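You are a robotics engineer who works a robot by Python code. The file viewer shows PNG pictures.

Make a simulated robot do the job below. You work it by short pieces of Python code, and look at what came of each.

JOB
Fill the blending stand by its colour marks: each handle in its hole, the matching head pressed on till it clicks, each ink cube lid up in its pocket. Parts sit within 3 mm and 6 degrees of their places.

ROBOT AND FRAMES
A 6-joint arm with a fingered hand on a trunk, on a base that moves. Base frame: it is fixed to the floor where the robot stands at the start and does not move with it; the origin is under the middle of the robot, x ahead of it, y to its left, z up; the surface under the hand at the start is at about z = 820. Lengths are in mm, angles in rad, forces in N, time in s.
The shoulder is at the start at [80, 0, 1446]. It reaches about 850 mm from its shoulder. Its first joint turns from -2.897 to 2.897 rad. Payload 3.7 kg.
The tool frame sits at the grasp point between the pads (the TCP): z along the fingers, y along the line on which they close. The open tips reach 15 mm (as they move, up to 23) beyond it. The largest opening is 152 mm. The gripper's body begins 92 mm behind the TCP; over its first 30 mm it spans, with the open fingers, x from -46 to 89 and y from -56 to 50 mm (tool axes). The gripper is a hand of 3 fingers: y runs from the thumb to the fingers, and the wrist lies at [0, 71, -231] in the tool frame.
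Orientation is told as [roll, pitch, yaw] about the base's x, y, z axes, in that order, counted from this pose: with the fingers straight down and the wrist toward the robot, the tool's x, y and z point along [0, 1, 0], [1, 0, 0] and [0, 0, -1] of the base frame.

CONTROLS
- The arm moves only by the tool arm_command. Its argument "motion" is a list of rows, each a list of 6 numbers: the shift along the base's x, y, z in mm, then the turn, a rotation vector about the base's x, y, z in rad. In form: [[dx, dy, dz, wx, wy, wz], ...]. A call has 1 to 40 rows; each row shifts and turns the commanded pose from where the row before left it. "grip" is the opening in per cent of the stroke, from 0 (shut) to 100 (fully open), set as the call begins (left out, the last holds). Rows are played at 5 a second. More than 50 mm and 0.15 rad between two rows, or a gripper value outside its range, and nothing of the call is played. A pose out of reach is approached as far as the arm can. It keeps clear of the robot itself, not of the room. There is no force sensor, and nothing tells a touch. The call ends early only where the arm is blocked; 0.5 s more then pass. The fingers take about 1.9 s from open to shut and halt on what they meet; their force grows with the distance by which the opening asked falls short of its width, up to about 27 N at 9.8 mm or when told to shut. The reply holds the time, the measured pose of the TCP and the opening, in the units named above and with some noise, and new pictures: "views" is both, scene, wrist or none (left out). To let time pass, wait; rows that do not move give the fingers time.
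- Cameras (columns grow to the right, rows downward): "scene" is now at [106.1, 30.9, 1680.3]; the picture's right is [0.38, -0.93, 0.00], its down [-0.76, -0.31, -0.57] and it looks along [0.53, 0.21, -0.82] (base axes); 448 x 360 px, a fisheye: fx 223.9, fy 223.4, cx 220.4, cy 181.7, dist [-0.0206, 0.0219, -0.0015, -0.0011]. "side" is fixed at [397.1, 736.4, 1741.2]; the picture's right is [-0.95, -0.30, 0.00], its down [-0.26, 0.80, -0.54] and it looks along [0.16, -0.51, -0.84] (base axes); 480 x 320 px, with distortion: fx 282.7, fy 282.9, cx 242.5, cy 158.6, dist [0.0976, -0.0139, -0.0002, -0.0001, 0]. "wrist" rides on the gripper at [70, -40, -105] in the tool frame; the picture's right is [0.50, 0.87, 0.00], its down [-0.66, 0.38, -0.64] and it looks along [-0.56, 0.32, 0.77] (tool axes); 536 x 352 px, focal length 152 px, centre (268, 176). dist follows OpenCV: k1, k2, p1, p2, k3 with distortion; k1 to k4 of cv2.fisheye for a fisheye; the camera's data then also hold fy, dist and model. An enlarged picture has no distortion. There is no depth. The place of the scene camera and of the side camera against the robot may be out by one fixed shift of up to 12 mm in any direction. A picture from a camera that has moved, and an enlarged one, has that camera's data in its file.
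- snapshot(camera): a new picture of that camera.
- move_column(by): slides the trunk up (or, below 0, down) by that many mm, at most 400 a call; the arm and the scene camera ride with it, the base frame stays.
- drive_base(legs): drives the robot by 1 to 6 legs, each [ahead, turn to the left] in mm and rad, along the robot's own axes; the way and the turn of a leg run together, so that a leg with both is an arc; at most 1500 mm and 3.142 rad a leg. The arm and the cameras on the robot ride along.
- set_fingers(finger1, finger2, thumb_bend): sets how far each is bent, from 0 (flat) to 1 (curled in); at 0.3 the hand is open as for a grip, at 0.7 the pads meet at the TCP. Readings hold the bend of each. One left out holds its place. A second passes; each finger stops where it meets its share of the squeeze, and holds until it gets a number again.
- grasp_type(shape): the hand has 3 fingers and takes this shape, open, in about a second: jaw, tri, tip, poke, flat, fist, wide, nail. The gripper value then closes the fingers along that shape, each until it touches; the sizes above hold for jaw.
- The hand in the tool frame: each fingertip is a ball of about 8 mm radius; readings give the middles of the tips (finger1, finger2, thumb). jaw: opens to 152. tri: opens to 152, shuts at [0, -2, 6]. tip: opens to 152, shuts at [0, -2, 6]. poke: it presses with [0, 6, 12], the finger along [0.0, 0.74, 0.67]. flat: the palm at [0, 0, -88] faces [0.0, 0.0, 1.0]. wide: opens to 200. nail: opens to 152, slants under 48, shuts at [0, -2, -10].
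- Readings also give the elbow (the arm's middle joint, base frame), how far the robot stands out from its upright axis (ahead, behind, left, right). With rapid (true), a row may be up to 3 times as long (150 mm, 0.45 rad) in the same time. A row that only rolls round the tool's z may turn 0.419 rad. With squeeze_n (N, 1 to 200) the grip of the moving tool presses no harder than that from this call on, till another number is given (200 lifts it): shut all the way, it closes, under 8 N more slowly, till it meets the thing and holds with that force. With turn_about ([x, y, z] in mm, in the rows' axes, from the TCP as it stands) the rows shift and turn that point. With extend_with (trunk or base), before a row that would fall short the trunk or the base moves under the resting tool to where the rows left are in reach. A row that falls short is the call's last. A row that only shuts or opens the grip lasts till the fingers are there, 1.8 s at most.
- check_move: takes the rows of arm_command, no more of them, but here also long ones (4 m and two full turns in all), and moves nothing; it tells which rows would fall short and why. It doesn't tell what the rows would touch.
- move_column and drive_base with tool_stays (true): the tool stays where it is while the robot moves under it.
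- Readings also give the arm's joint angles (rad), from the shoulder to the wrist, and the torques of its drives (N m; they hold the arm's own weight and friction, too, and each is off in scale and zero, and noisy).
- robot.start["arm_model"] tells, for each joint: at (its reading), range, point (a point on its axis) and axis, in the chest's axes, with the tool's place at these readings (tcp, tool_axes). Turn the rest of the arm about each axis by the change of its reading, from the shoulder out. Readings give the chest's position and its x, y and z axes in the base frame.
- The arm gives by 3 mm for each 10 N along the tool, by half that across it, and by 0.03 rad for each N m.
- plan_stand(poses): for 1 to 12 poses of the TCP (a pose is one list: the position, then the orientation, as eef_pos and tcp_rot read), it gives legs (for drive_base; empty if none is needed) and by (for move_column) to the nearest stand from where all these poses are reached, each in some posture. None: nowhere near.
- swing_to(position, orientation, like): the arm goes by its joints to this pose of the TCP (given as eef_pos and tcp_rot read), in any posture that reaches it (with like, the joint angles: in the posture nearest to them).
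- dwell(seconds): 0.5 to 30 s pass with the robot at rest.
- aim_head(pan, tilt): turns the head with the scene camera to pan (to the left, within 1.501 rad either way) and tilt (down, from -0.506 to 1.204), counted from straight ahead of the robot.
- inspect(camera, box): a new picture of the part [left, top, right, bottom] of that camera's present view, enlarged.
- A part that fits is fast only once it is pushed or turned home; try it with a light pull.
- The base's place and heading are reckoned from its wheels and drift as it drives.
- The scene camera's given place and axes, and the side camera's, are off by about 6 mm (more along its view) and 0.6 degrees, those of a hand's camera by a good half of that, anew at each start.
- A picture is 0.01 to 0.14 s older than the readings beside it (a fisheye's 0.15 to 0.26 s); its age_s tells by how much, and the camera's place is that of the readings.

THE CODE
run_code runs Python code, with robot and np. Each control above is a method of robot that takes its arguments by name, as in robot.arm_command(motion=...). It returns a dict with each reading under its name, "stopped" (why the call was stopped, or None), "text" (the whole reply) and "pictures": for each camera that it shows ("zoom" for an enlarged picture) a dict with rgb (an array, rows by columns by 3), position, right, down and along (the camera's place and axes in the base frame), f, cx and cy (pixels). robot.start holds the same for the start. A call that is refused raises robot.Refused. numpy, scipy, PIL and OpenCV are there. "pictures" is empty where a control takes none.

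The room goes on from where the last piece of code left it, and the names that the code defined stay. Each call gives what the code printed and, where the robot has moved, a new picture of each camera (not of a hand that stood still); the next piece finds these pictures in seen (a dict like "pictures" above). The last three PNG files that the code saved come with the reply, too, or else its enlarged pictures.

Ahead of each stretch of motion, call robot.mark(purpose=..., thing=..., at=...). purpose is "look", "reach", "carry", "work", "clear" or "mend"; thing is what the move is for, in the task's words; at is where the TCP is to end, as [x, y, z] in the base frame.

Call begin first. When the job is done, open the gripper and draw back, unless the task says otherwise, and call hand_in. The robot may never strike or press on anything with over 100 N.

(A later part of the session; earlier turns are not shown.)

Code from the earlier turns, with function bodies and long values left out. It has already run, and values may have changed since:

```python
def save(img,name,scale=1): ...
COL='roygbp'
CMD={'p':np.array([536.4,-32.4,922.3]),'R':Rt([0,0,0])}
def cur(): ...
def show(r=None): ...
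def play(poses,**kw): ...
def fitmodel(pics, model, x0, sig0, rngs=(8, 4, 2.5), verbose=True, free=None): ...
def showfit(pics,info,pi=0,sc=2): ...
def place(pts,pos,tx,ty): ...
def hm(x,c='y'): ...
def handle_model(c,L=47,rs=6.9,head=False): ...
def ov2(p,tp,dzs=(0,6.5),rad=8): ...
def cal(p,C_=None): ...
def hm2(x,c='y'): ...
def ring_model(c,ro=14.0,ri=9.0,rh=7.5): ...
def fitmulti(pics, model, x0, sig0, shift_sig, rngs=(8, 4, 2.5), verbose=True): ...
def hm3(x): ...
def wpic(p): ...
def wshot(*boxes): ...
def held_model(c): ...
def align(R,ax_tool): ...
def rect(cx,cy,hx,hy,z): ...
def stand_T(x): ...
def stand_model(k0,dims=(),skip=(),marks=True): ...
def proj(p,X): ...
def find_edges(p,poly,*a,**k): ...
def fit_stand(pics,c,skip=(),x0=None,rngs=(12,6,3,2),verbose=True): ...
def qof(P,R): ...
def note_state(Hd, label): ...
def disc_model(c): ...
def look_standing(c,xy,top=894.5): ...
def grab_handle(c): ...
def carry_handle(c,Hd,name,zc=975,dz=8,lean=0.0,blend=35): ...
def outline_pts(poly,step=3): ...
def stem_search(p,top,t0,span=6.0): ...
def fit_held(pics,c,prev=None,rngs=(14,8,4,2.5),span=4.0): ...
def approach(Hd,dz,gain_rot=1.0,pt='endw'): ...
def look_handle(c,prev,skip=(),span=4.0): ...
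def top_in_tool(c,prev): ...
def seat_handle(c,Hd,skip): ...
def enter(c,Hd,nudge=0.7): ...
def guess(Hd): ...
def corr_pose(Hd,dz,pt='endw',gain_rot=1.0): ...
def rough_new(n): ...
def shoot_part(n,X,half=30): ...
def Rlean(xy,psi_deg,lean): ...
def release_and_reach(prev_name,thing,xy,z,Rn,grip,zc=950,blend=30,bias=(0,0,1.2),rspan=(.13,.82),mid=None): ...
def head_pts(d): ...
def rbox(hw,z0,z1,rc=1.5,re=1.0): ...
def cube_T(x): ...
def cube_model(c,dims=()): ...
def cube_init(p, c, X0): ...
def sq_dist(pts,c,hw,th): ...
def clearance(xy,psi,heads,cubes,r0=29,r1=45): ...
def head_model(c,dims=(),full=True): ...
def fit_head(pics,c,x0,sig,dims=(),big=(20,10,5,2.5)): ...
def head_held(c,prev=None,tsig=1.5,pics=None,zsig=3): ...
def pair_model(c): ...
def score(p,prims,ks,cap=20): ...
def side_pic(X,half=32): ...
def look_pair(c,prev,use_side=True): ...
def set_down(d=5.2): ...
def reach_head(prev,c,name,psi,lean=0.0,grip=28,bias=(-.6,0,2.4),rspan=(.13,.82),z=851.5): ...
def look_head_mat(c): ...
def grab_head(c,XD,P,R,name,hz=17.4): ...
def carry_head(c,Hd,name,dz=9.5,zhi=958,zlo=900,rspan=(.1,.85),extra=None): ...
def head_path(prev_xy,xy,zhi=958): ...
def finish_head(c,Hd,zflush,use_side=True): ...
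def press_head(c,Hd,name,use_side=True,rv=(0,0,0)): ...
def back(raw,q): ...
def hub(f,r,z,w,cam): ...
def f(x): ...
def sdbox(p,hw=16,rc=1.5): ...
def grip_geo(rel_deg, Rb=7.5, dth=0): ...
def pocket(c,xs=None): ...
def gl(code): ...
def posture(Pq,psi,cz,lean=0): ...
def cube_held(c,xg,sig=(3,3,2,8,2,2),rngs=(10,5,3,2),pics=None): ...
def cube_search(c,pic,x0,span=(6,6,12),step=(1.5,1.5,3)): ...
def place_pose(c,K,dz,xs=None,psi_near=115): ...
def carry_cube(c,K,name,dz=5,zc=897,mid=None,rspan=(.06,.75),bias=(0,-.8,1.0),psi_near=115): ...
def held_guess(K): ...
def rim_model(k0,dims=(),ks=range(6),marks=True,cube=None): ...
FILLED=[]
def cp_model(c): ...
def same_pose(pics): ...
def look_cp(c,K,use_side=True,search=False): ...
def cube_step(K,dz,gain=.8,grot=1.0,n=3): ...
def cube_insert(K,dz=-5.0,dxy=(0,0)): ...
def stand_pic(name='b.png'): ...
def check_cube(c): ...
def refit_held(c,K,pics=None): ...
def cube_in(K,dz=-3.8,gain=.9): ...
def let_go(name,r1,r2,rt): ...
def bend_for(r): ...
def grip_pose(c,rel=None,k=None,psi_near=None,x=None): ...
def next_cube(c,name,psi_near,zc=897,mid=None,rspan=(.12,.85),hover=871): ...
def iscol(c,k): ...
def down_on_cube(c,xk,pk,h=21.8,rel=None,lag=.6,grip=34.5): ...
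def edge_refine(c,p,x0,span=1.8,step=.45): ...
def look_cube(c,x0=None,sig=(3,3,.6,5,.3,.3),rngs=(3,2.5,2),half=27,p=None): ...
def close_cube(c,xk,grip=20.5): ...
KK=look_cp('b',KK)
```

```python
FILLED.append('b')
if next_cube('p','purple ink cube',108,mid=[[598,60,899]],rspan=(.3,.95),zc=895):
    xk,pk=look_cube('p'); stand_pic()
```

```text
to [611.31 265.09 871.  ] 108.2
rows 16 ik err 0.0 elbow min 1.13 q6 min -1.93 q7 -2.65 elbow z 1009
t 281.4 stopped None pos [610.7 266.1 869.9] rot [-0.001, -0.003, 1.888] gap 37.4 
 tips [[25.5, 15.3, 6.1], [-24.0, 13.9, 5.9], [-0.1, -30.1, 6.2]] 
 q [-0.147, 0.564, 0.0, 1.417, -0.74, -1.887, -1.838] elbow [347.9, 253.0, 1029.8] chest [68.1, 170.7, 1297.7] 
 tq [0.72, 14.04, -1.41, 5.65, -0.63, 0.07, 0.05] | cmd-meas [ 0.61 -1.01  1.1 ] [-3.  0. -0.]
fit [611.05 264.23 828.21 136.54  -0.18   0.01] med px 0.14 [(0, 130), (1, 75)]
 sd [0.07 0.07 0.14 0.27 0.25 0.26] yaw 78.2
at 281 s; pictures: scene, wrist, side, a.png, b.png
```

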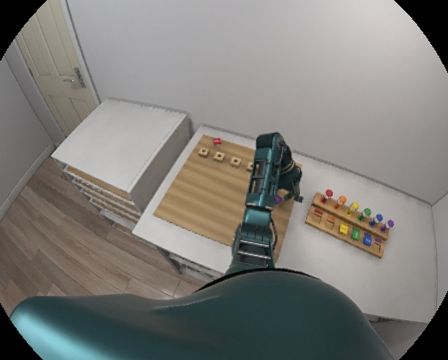

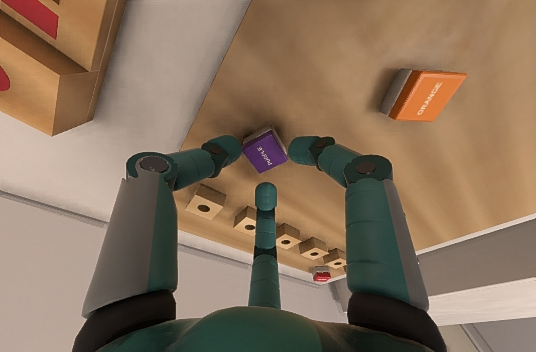

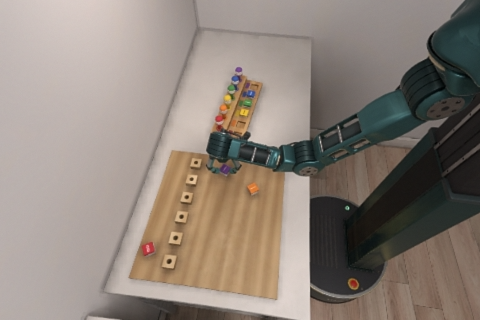

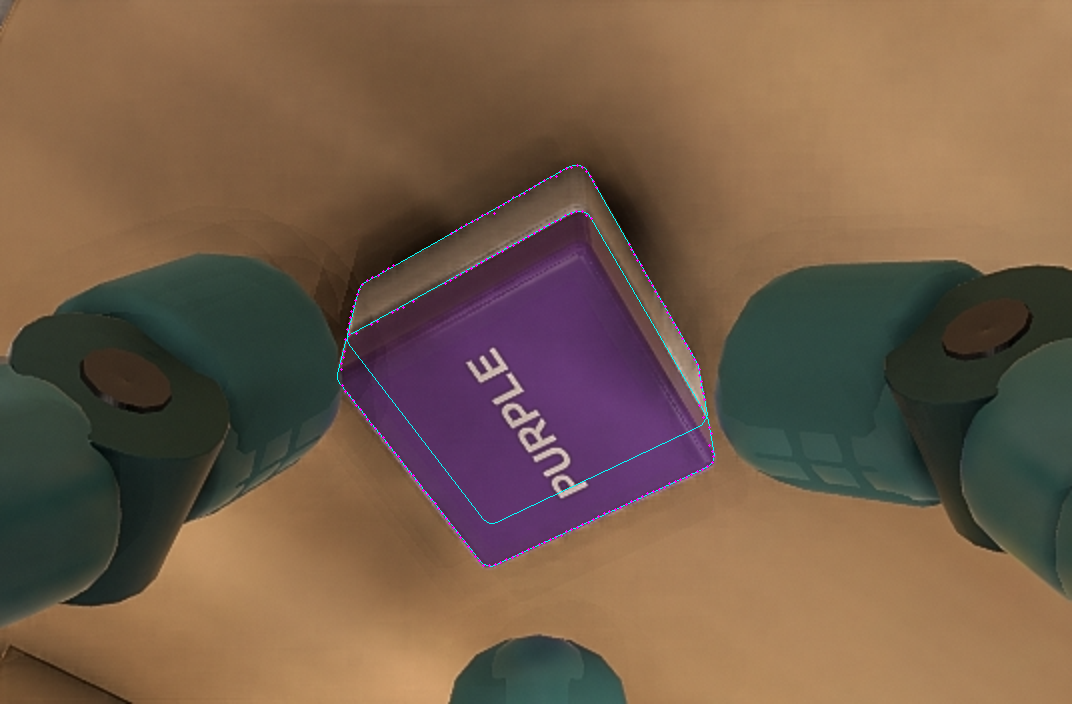

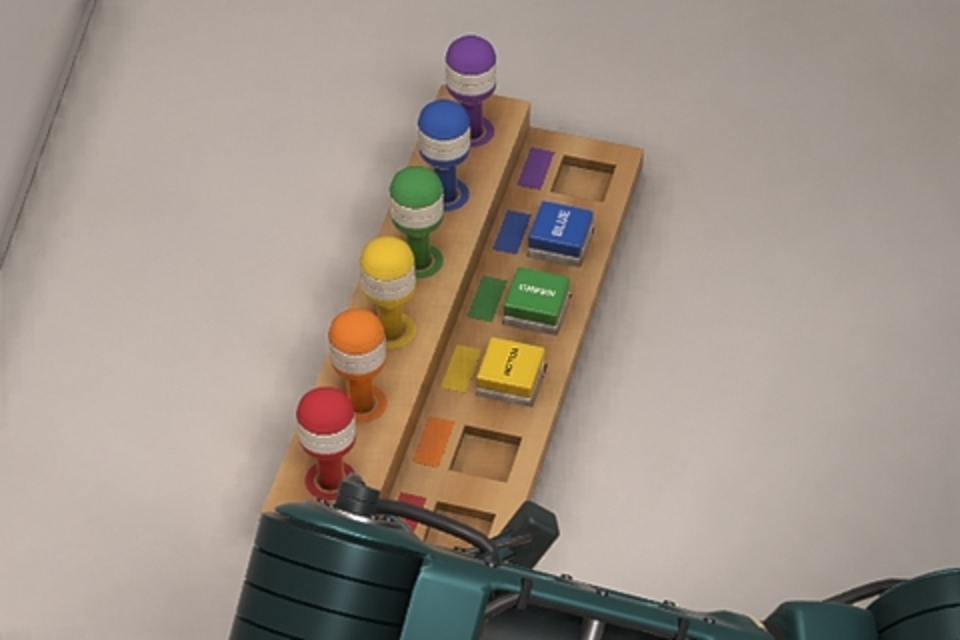

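```python
xk,pk=down_on_cube('p',xk,pk,h=22.3)
if np.linalg.norm(pk['P'][:2]-xk[:2])<4.5 and 20<pk['P'][2]-xk[2]<23.6: KK=close_cube('p',xk)
```

```text
step [  1.23  -1.72 -19.8 ] turn 0.1
t 282.5 stopped None pos [611.9 264.9 851. ] rot [-0.001, -0.003, 1.888] gap 51.0 
 tips [[29.6, 16.8, 6.0], [-30.0, 17.6, 6.6], [-0.1, -34.0, 6.6]] 
 q [-0.141, 0.553, 0.0, 1.363, -0.728, -1.836, -1.796] elbow [343.0, 250.6, 1026.2] chest [68.1, 170.8, 1297.7] 
 tq [0.62, 13.16, -1.4, 5.83, -0.64, 0.03, 0.11] | cmd-meas [ 0.65 -1.52  0.2 ] [-3.  0.  1.]
fit [609.87 265.06 828.51 136.48  -0.13  -0.04] med px 0.22 [(0, 133), (1, 75)]
 sd [0.07 0.08 0.14 0.32 0.25 0.26] yaw 78.2
TCP minus plan, cube frame [0.45 0.75] world [0.59 0.64] height 22.8
t 283.8 stopped None pos [611.8 264.9 851.1] rot [-0.001, -0.003, 1.888] gap 35.8 
 tips [[17.0, 9.7, 4.5], [-21.2, 12.0, 5.9], [-0.3, -26.9, 4.5]] 
 q [-0.141, 0.552, 0.0, 1.365, -0.728, -1.836, -1.796] elbow [343.0, 250.6, 1026.2] chest [68.0, 170.7, 1297.7] 
 tq [0.54, 13.7, -1.43, 5.72, -0.67, 0.01, 0.06] | cmd-meas [ 0.75 -1.52  0.1 ] [-3.  0.  1.]
fit [612.76 263.99 830.66 132.48  -0.04   4.17] med px 0.25 [(0, 100), (1, 27)]
 base in tool [-0.43 -1.71 20.74] yaw 75.9 tilt % [-0.04  4.17] sd [0.16 0.13 0.18 0.49 0.57 1.03]
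 rel 32.3 TCP in cube frame [ 0.93  2.1  20.69] tips [[0.1, 21.5, 15.4], [22.5, -9.6, 15.5], [-21.6, -12.7, 16.5]]
at 284 s; pictures: scene, wrist, side, a.png
```

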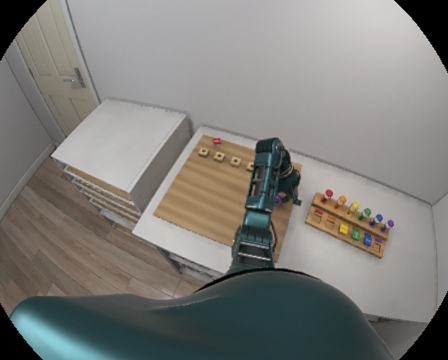

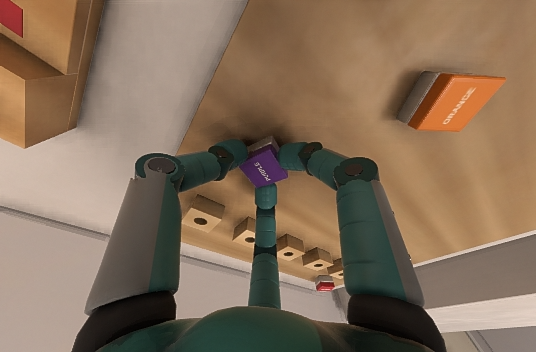

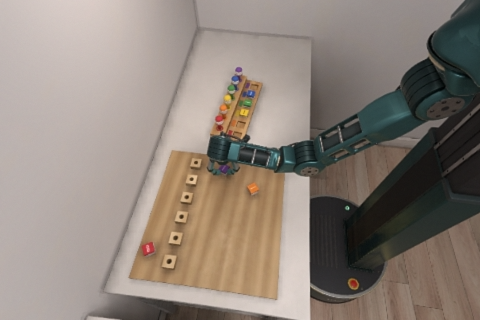

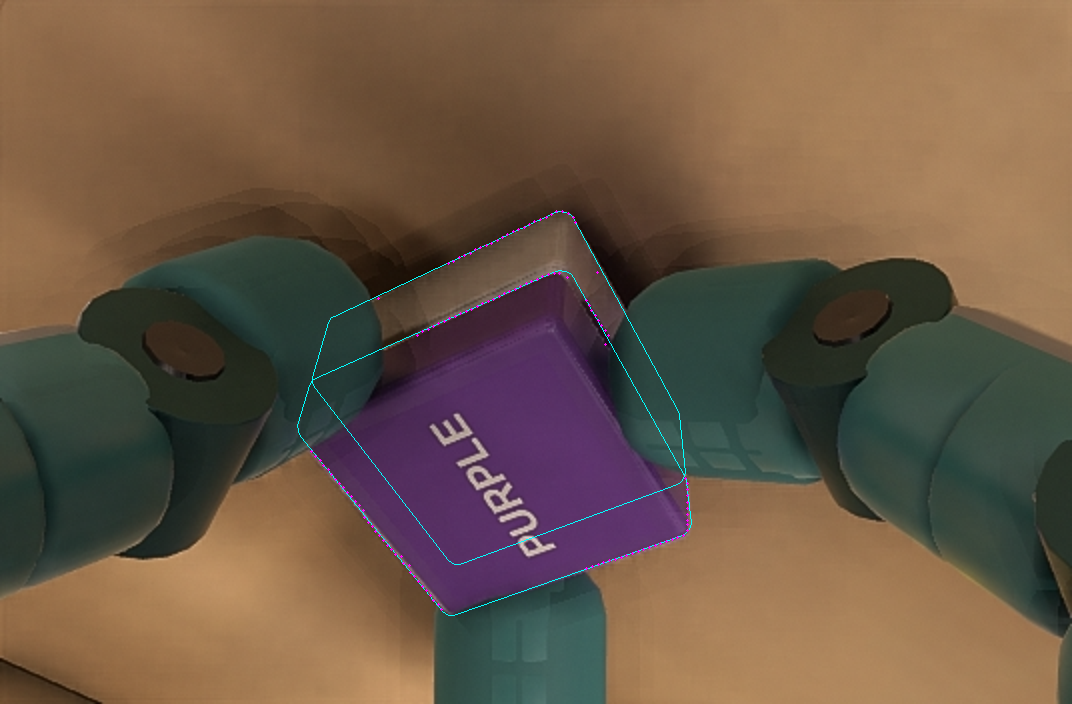

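```python
if carry_cube('p',KK,'purple ink cube',dz=4.5,bias=(0.8,-1.8,-.5),psi_near=123,rspan=(.0,.45),mid=[[598,-30,899]],zc=897):
    KK=refit_held('p',KK); KK=look_cp('p',KK)
```

```text
to [ 631.57 -181.17  864.19] psi 124.8 tool z [ 0.04  0.02 -1.  ]
rows 18 ik err 0.0 elbow min 0.92 q6 min -1.91 q7 -2.77 elbow z 1004
rows 18 ik err 0.0 elbow min 0.92 q6 min -1.91 q7 -2.77 elbow z 1004
t 288.1 stopped None pos [ 631.3 -180.2  864.3] rot [-0.04, 0.009, 2.177] gap 35.6 
 tips [[18.4, 11.4, 5.0], [-21.1, 11.4, 5.9], [-0.3, -26.9, 4.5]] 
 q [0.799, 0.806, 0.0, 0.92, -0.222, -1.052, -2.74] elbow [365.8, 30.3, 1086.9] chest [68.1, 170.6, 1297.7] 
 tq [0.14, 16.38, -1.48, 6.86, -0.34, 0.32, 0.05] | cmd-meas [ 0.27 -0.97 -0.11] [-0. -2.  2.]
fit [ 634.01 -181.45  843.82  164.68   -0.02    1.31] med px 0.16 [(0, 73), (1, 57)]
 base in tool [-0.33 -2.03 20.51] yaw 94.4 tilt % [-0.02  1.31] sd [0.1  0.13 0.18 0.57 0.68 0.87]
 rel 30.3 TCP in cube frame [ 1.31  2.38 20.43] tips [[1.9, 23.7, 14.3], [21.9, -10.3, 15.5], [-21.7, -11.7, 16.4]]
fit [ 634.01 -181.44  843.82  164.69    0.06    1.39] med px 0.17 [(0, 72), (1, 57)]
 base in tool [-0.33 -2.02 20.51] yaw 94.4 tilt % [0.06 1.39] sd [0.1  0.13 0.18 0.55 0.69 0.84]
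 stand [ 705.14 -176.96  859.66    4.38    0.01    0.  ] med 0.07 n 42
 wrist only off [-0.49 -1.38  4.25] | joint off [ 0.17 -0.28  3.44] dyaw 1.79 tilt [0.19 1.22] stand [ 704.39 -178.15  860.82    4.38    0.32   -0.43] side shift [-0.48 -3.04] med 0.19
at 288 s; pictures: scene, wrist, side, a.png, b.png, c.png
```

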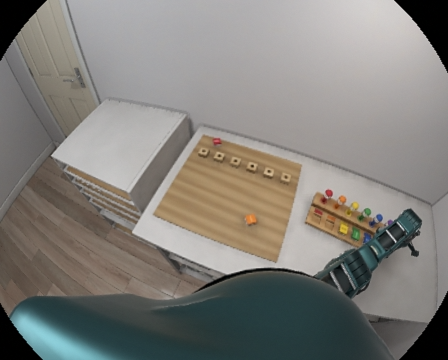

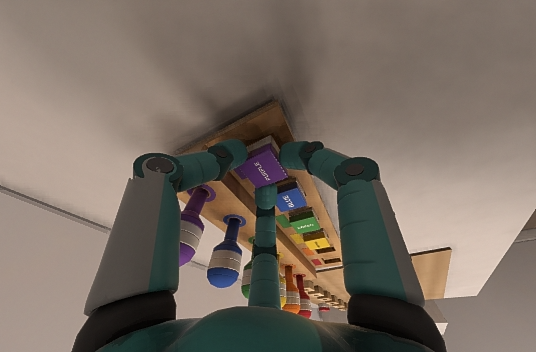

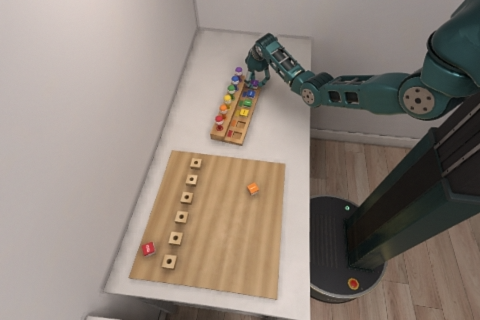

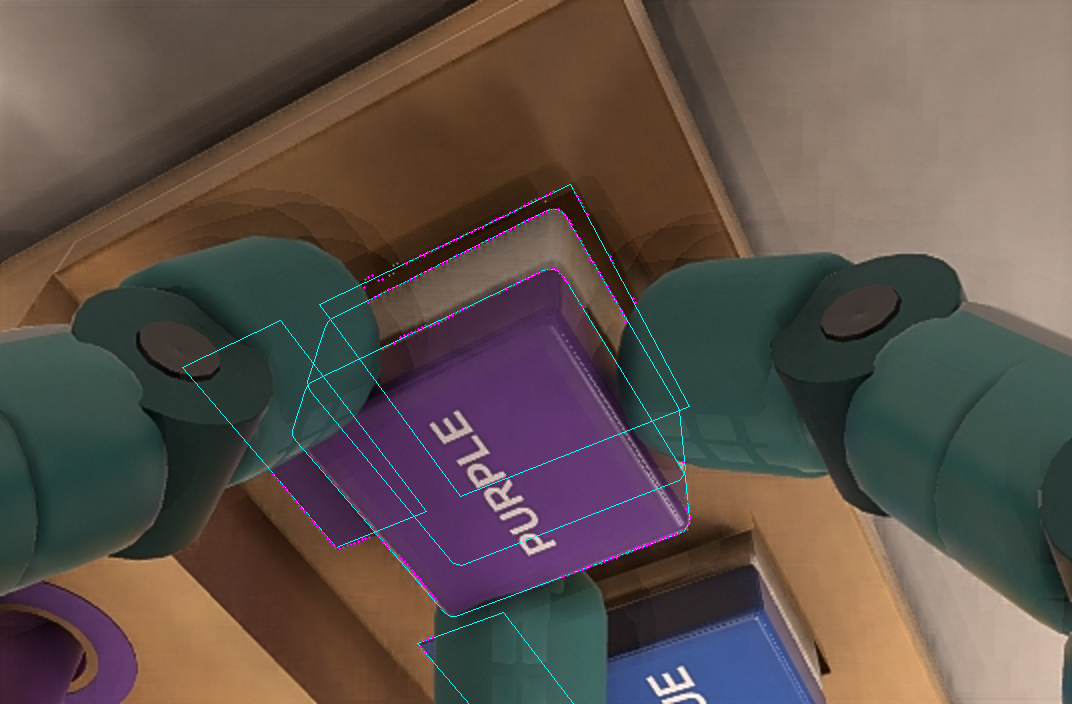

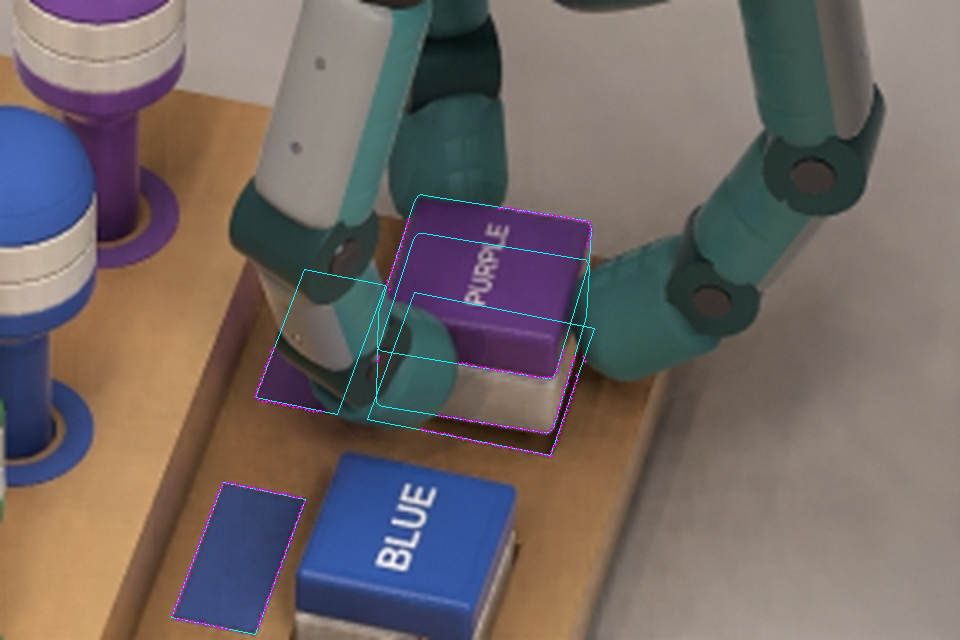

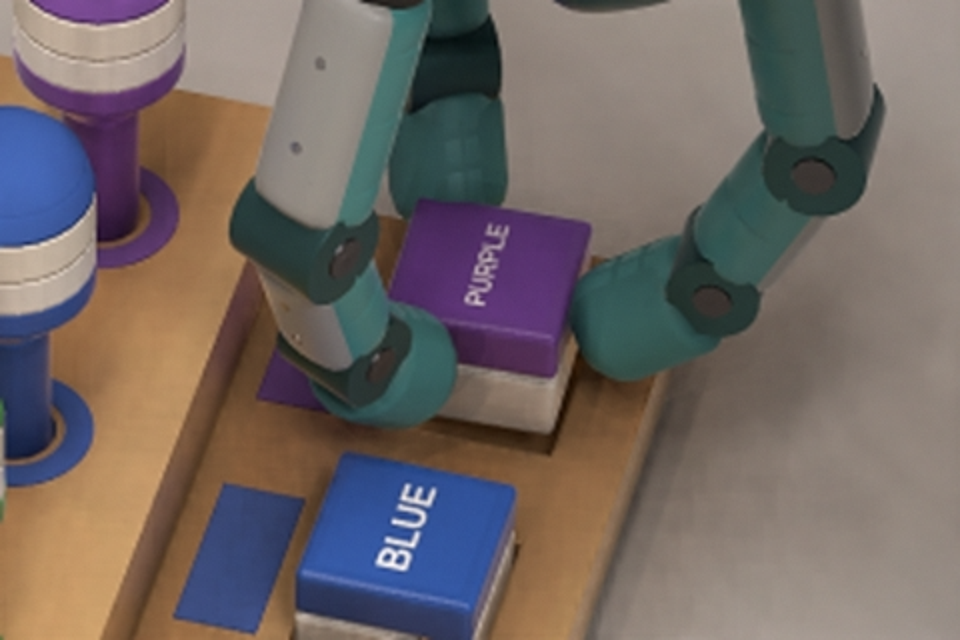

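```python
cube_step(KK,1.1,gain=.8,grot=.9,n=2); KK=look_cp('p',KK)
```

```text
t 289.0 stopped None pos [ 631.5 -179.9  861.3] rot [-0.048, 0.016, 2.151] gap 36.0 
 tips [[18.4, 11.4, 5.0], [-21.1, 11.4, 5.9], [-0.3, -26.9, 4.5]] 
 q [0.796, 0.792, 0.0, 0.935, -0.237, -1.051, -2.705] elbow [365.7, 28.8, 1083.3] chest [68.1, 170.5, 1297.7] 
 tq [0.51, 17.23, -1.45, 6.52, -0.36, 0.46, 0.04] | cmd-meas [-0.25 -0.94  0.52] [-1. -2. -0.]
fit [ 633.33 -180.63  840.65  162.09   -0.55    0.48] med px 0.15 [(0, 72), (1, 57)]
 base in tool [-0.19 -2.07 20.42] yaw 92.9 tilt % [-0.55  0.48] sd [0.09 0.12 0.18 0.51 0.58 0.79]
 stand [ 704.19 -178.1   860.18    4.41   -0.02   -0.  ] med 0.09 n 46
 wrist only off [-0.23  0.6   0.56] | joint off [-0.34  0.88  0.83] dyaw 0.11 tilt [-0.48  0.02] stand [ 704.28 -178.36  860.11    4.55    0.12   -0.16] side shift [-0.16 -2.96] med 0.2
at 289 s; pictures: scene, wrist, side, a.png, b.png, c.png
```

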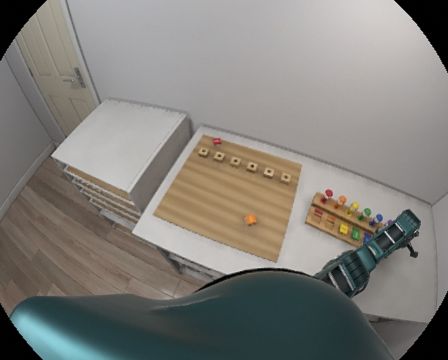

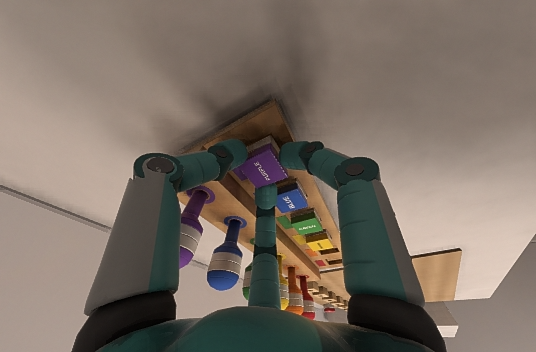

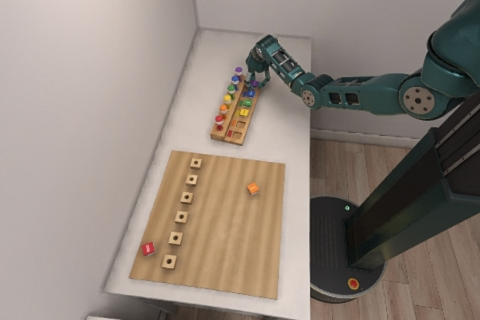

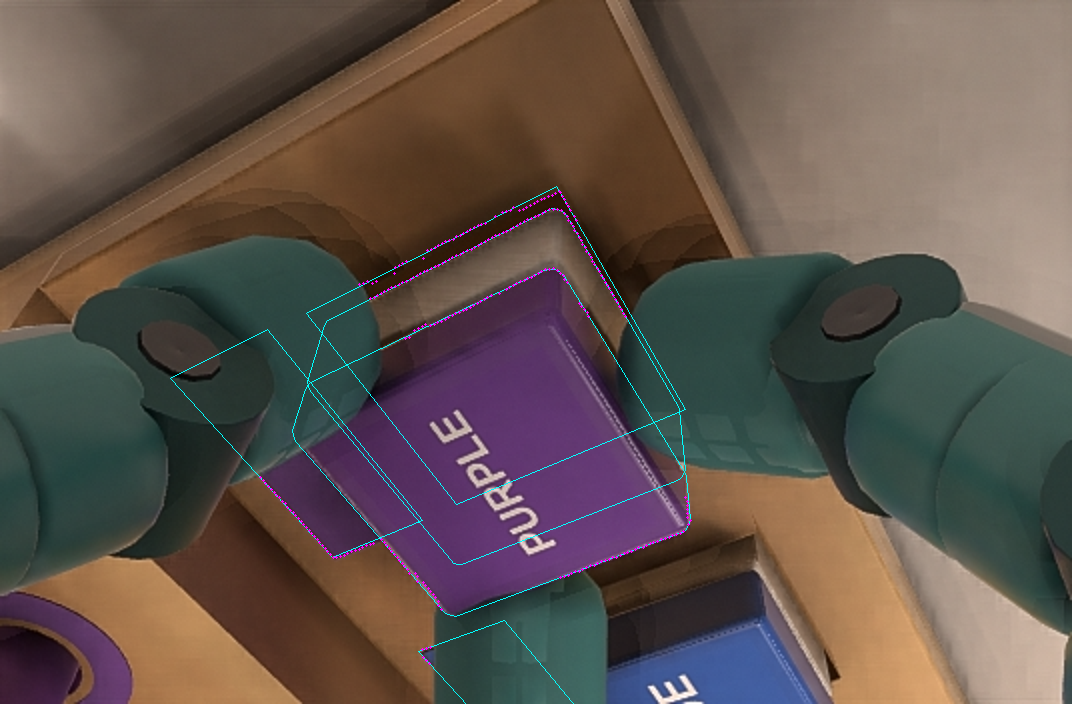

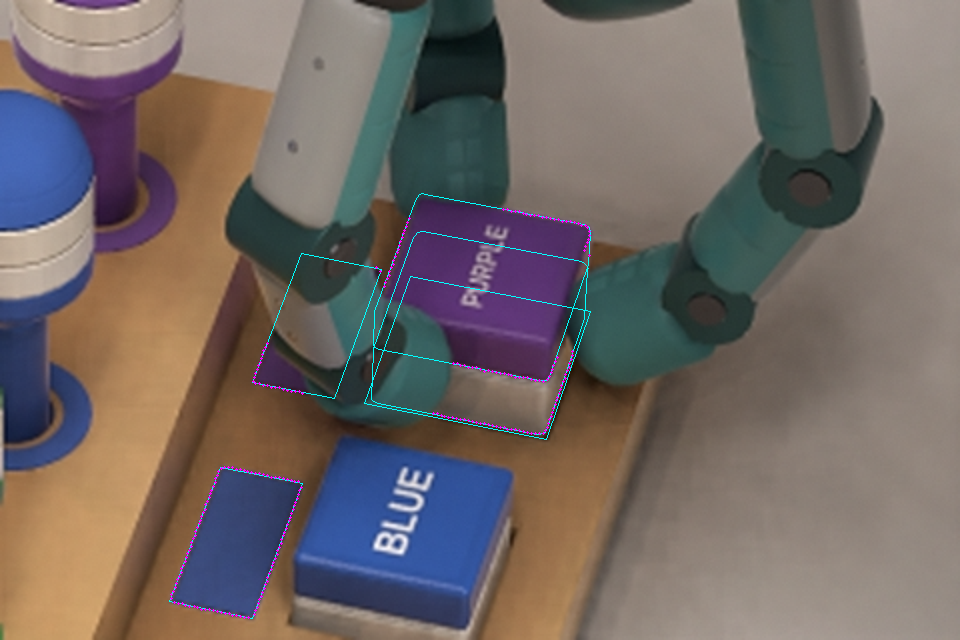

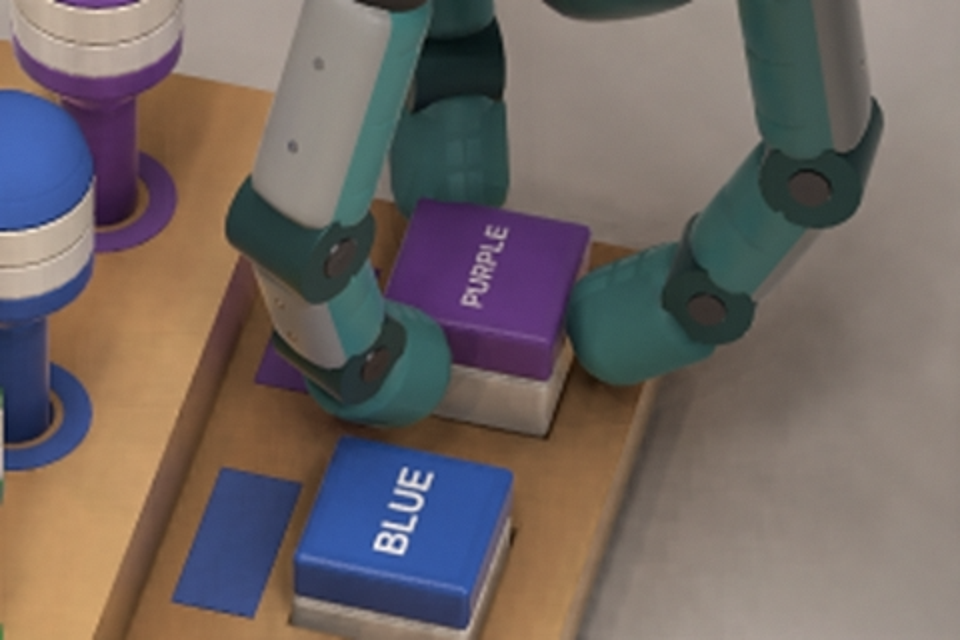

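```python
def in_check(c,K):
    # the lower edges are hidden in the pocket: keep the pose in the hand, and see if it has shifted
    pics=same_pose(wshot([222,108,314,200],[150,40,380,200])); xg=held_guess(K); xg[:3]+=pics[0]['P']-cur()[0]
    M=cube_model(c); x,info=fitmodel(pics[:1],lambda x:M(x)[:1],xg,(1,1,1,2,1,1),rngs=(4,2.5,2),verbose=False); showfit(pics,info,0,2).save('a.png')
    xs,_=fit_stand(pics,c,skip=COL,verbose=False,x0=K['xs'][:3]); S_=side_pic(x[:3]+[0,0,8]); save(S_,'b.png',2)
    print('shift in hand',x-xg,'off',x[:3]-pocket(c,xs),'by the arm',xg[:3]-pocket(c,K['xs']),'stand',xs[:4]); return x[:3]-pocket(c,xs),x-xg
cube_in(KK,dz=-4.0,gain=.8); in_check('p',KK)
```

```text
t 290.3 stopped None pos [ 631.4 -179.2  858.3] rot [-0.048, 0.016, 2.151] gap 36.9 
 tips [[18.4, 11.4, 5.0], [-21.1, 11.4, 5.9], [-0.3, -26.9, 4.5]] 
 q [0.798, 0.799, 0.0, 0.911, -0.239, -1.031, -2.7] elbow [366.2, 28.1, 1083.8] chest [68.1, 170.5, 1297.7] 
 tq [0.51, 16.41, -1.41, 7.04, -0.33, 0.42, 0.08] | cmd-meas [ 0.11 -2.34 -1.31] [-1. -2. -0.]
shift in hand [-0.05  0.02 -0.05 -0.09  0.51  0.51] off [-0.06 -1.3  -2.03] by the arm [-0.07  0.43 -1.54] stand [ 704.25 -176.71  860.42    4.39]
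at 290 s; pictures: scene, wrist, side, a.png, b.png
```

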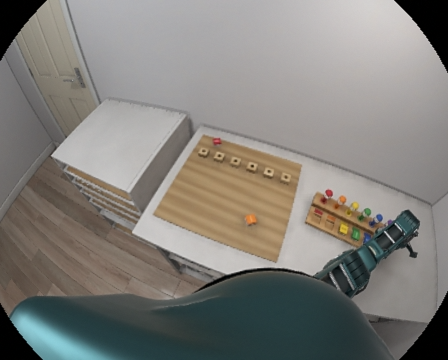

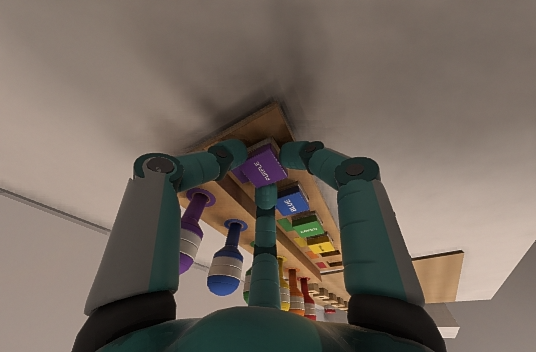

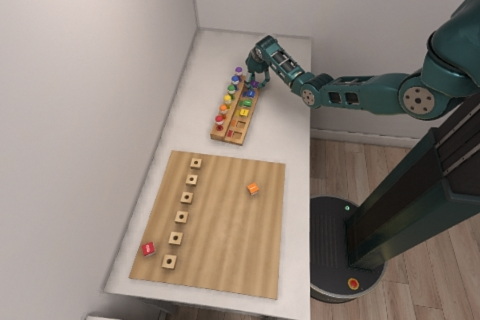

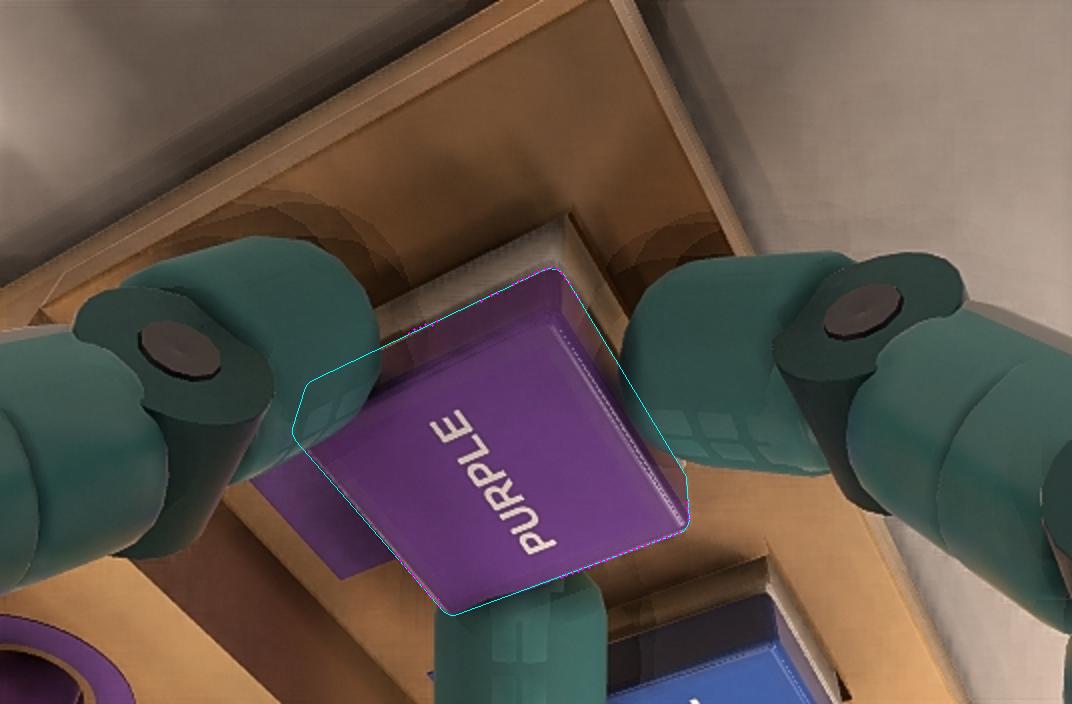

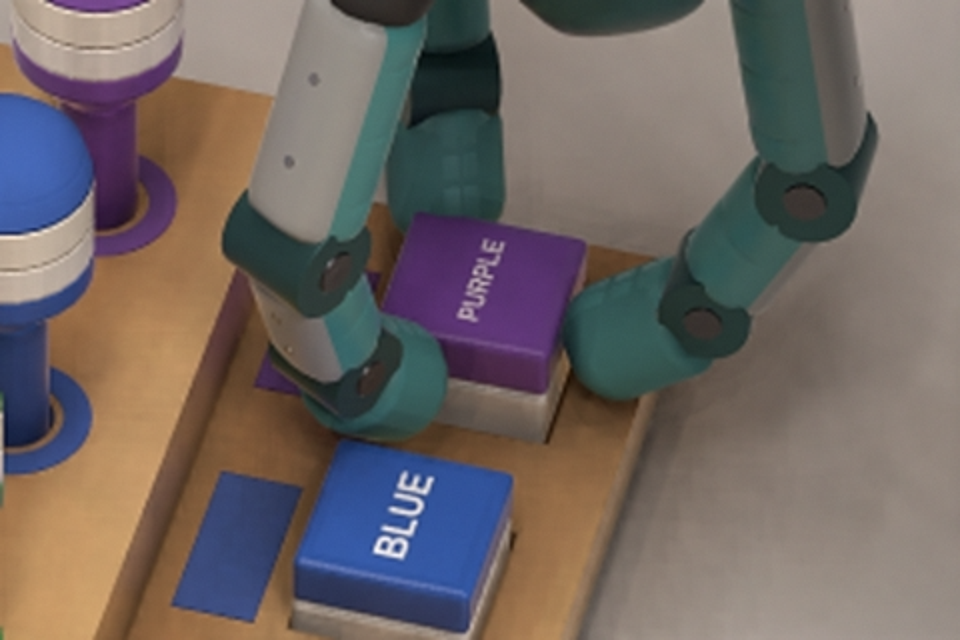

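```python
play([(CMD['p']+[0,0,-1.8],CMD['R'])]); show(); o_,s_=in_check('p',KK)
if o_[2]<-2.8 and np.abs(s_[:3]).max()<.8:
    let_go('purple ink cube',30,27.8,32); check_cube('p'); save(wshot([222,108,314,200])[0],'a.png',2)
```

```text
t 291.0 stopped None pos [ 632.1 -180.1  854.8] rot [-0.048, 0.016, 2.151] gap 36.7 
 tips [[18.4, 11.4, 5.0], [-21.1, 11.4, 5.9], [-0.3, -26.9, 4.5]] 
 q [0.798, 0.799, 0.0, 0.902, -0.241, -1.025, -2.698] elbow [364.3, 28.8, 1085.9] chest [68.0, 170.6, 1297.7] 
 tq [0.58, 16.86, -1.52, 6.76, -0.36, 0.47, 0.08] | cmd-meas [-0.59 -1.44  0.39] [-1. -2. -0.]
shift in hand [ 0.06  0.15 -0.07  0.21  0.46  0.09] off [ 0.83 -0.43 -4.96] by the arm [ 0.28  0.21 -4.7 ] stand [ 703.82 -177.6   860.18    4.48]
t 292.2 stopped None pos [ 632.1 -180.1  854.8] rot [-0.048, 0.016, 2.151] gap 37.3 
 tips [[26.5, 14.9, 6.2], [-23.8, 14.5, 6.1], [0.4, -30.9, 5.5]] 
 q [0.798, 0.799, 0.0, 0.902, -0.241, -1.025, -2.698] elbow [364.3, 28.8, 1085.9] chest [68.0, 170.5, 1297.7] 
 tq [0.58, 16.53, -1.42, 6.65, -0.37, 0.38, 0.07] | cmd-meas [-0.59 -1.44  0.39] [-1. -2. -0.]
[0.59, 0.6, 0.58] [30.4  27.87 30.9 ]
at 292 s; pictures: scene, wrist, side, b.png, a.png
```

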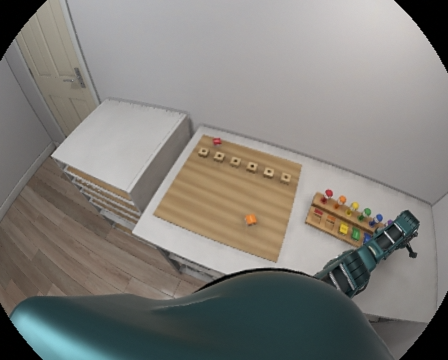

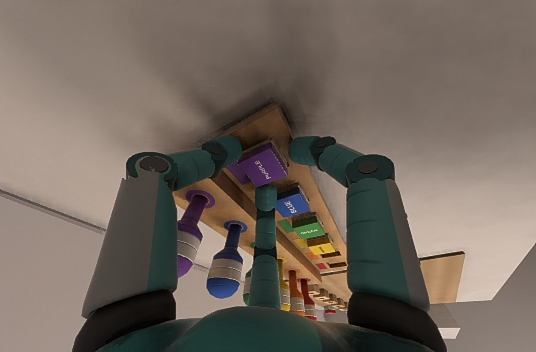

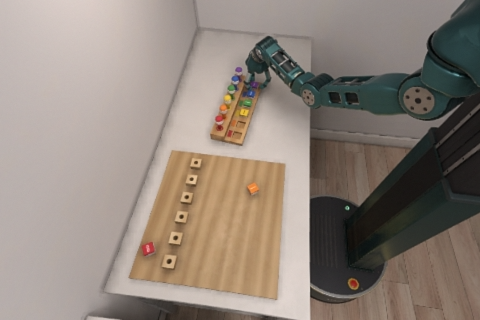

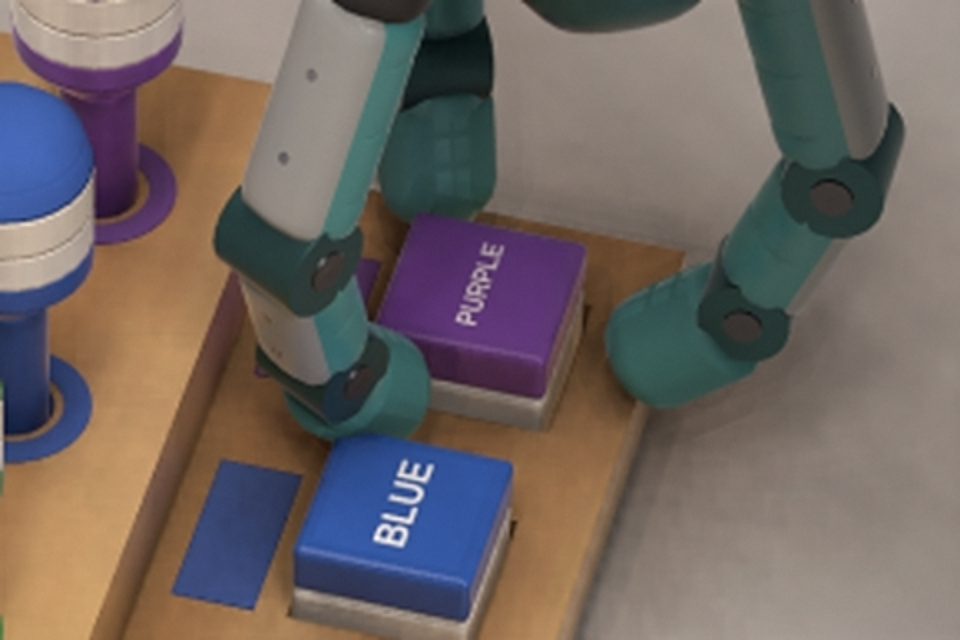

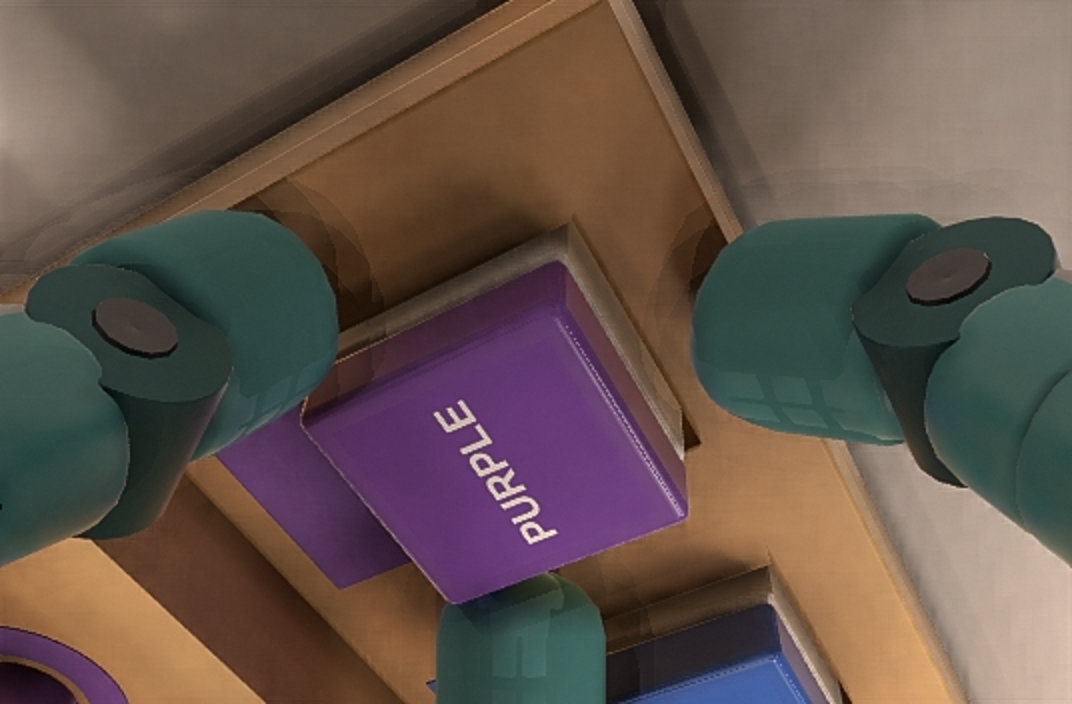

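```python
FILLED.append('p')
if next_cube('o','orange ink cube',166,rspan=(.15,.85),zc=897):
    xk,pk=look_cube('o'); stand_pic()
```

```text
to [491.64 309.17 871.  ] 165.7
rows 19 ik err 0.0 elbow min 0.92 q6 min -1.75 q7 -2.9 elbow z 965
t 296.4 stopped None pos [491.1 309.5 870.2] rot [-0.004, 0.0, 2.895] gap 37.0 
 tips [[25.0, 14.8, 6.3], [-23.8, 14.5, 6.1], [0.4, -30.9, 5.5]] 
 q [-0.295, 0.143, 0.0, 2.1, -0.436, -1.669, -2.594] elbow [221.2, 222.6, 965.8] chest [68.0, 170.7, 1297.7] 
 tq [0.48, 8.05, -1.42, 6.1, -0.42, 0.4, 0.11] | cmd-meas [ 0.54 -0.33  0.8 ] [-4.  1. -3.]
fit [490.   307.61 828.38  79.75   0.08  -0.38] med px 0.26 [(0, 135), (1, 99)]
 sd [0.05 0.11 0.2  0.27 0.25 0.26] yaw 45.7
at 296 s; pictures: scene, wrist, side, a.png, b.png
```

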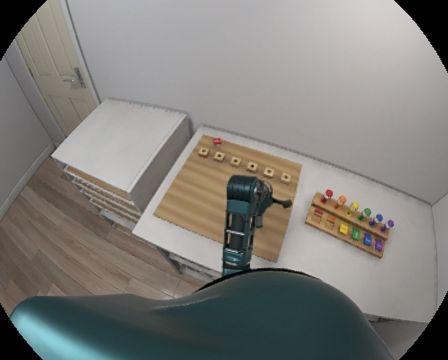

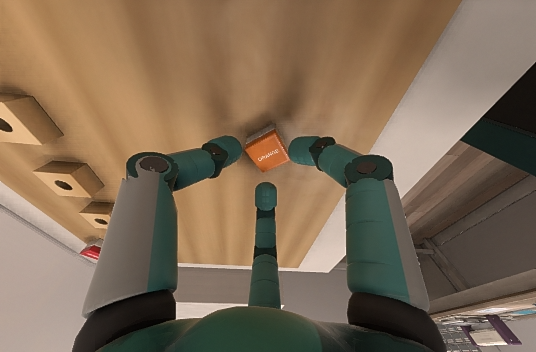

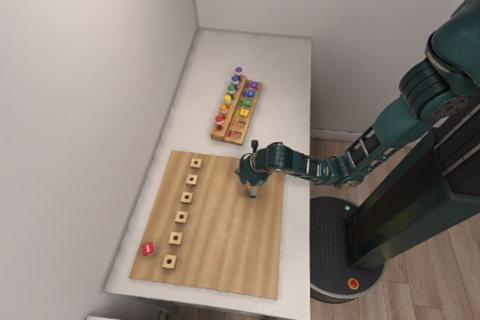

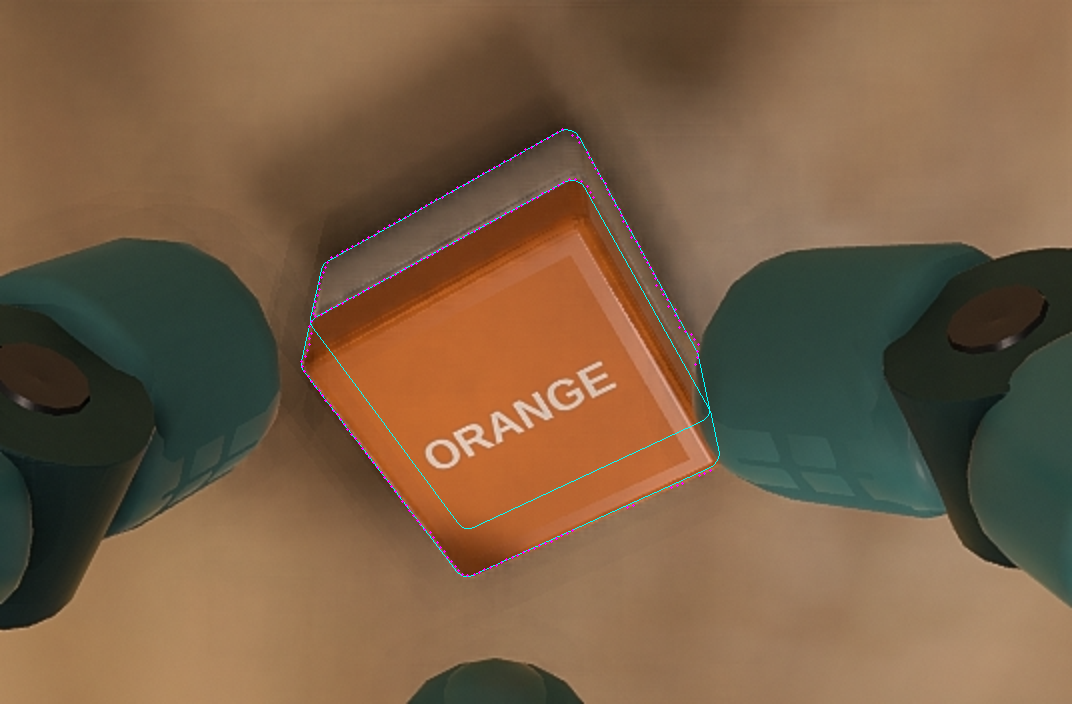

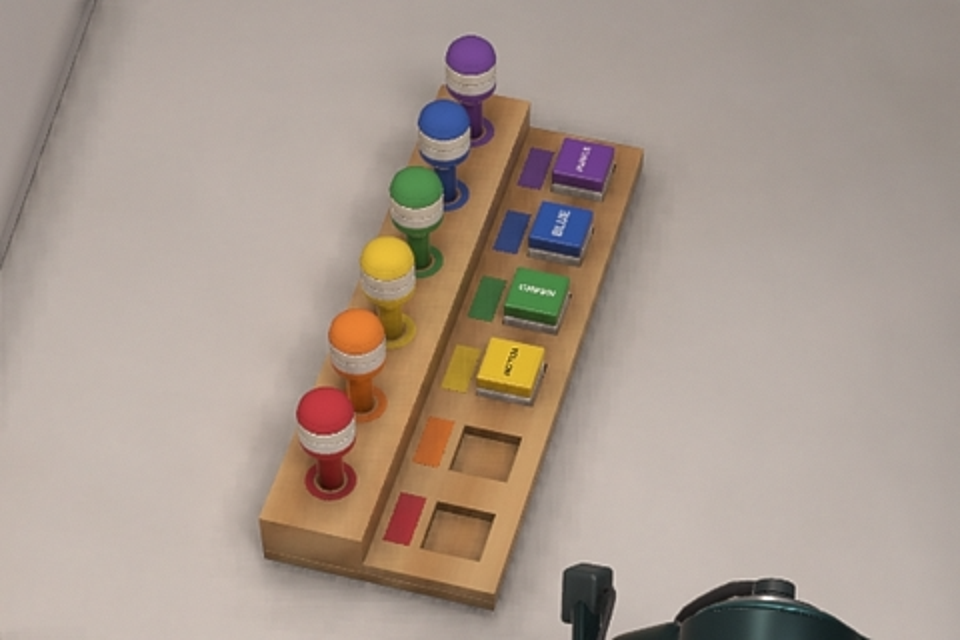

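```python
xk,pk=down_on_cube('o',xk,pk,h=22.0)
if np.linalg.norm(pk['P'][:2]-xk[:2])<4.5 and 20<pk['P'][2]-xk[2]<23.6: KK=close_cube('o',xk)
```

```text
step [ -0.29  -0.9  -20.45] turn -0.1
t 297.6 stopped None pos [491.1 309.6 851.8] rot [-0.006, 0.0, 2.895] gap 52.4 
 tips [[30.3, 16.5, 6.4], [-30.0, 16.0, 5.4], [0.2, -35.2, 5.9]] 
 q [-0.295, 0.112, 0.0, 2.056, -0.435, -1.599, -2.562] elbow [212.2, 219.6, 960.2] chest [68.0, 170.7, 1297.7] 
 tq [0.43, 7.65, -1.47, 6.15, -0.49, 0.41, 0.12] | cmd-meas [ 0.24 -1.33 -1.25] [-6.  1. -5.]
fit [490.77 306.9  829.61  79.9   -0.11  -0.05] med px 0.23 [(0, 148), (1, 108)]
 sd [0.04 0.09 0.12 0.24 0.23 0.25] yaw 45.8
TCP minus plan, cube frame [0.83 1.44] world [-0.45  1.6 ] height 21.4
t 299.1 stopped None pos [491.1 309.6 851.6] rot [-0.006, 0.0, 2.895] gap 37.1 
 tips [[17.8, 8.8, 3.6], [-19.7, 12.1, 4.4], [-0.6, -26.5, 4.5]] 
 q [-0.295, 0.112, 0.0, 2.056, -0.435, -1.599, -2.562] elbow [212.2, 219.6, 960.2] chest [67.9, 170.7, 1297.7] 
 tq [0.5, 8.05, -1.39, 5.98, -0.49, 0.34, 0.05] | cmd-meas [ 0.24 -1.33 -1.05] [-6.  1. -5.]
fit [492.04 308.8  830.94  79.5   -4.83   4.99] med px 0.18 [(0, 115), (1, 48)]
 base in tool [ 0.71 -0.89 19.92] yaw 45.5 tilt % [-4.83  4.99] sd [0.08 0.12 0.14 0.39 0.5  0.61]
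 rel 120.2 TCP in cube frame [-1.32  1.09 19.88] tips [[-20.8, -0.3, 14.8], [9.9, 21.5, 16.3], [12.9, -21.5, 16.4]]
at 299 s; pictures: scene, wrist, side, a.png
```

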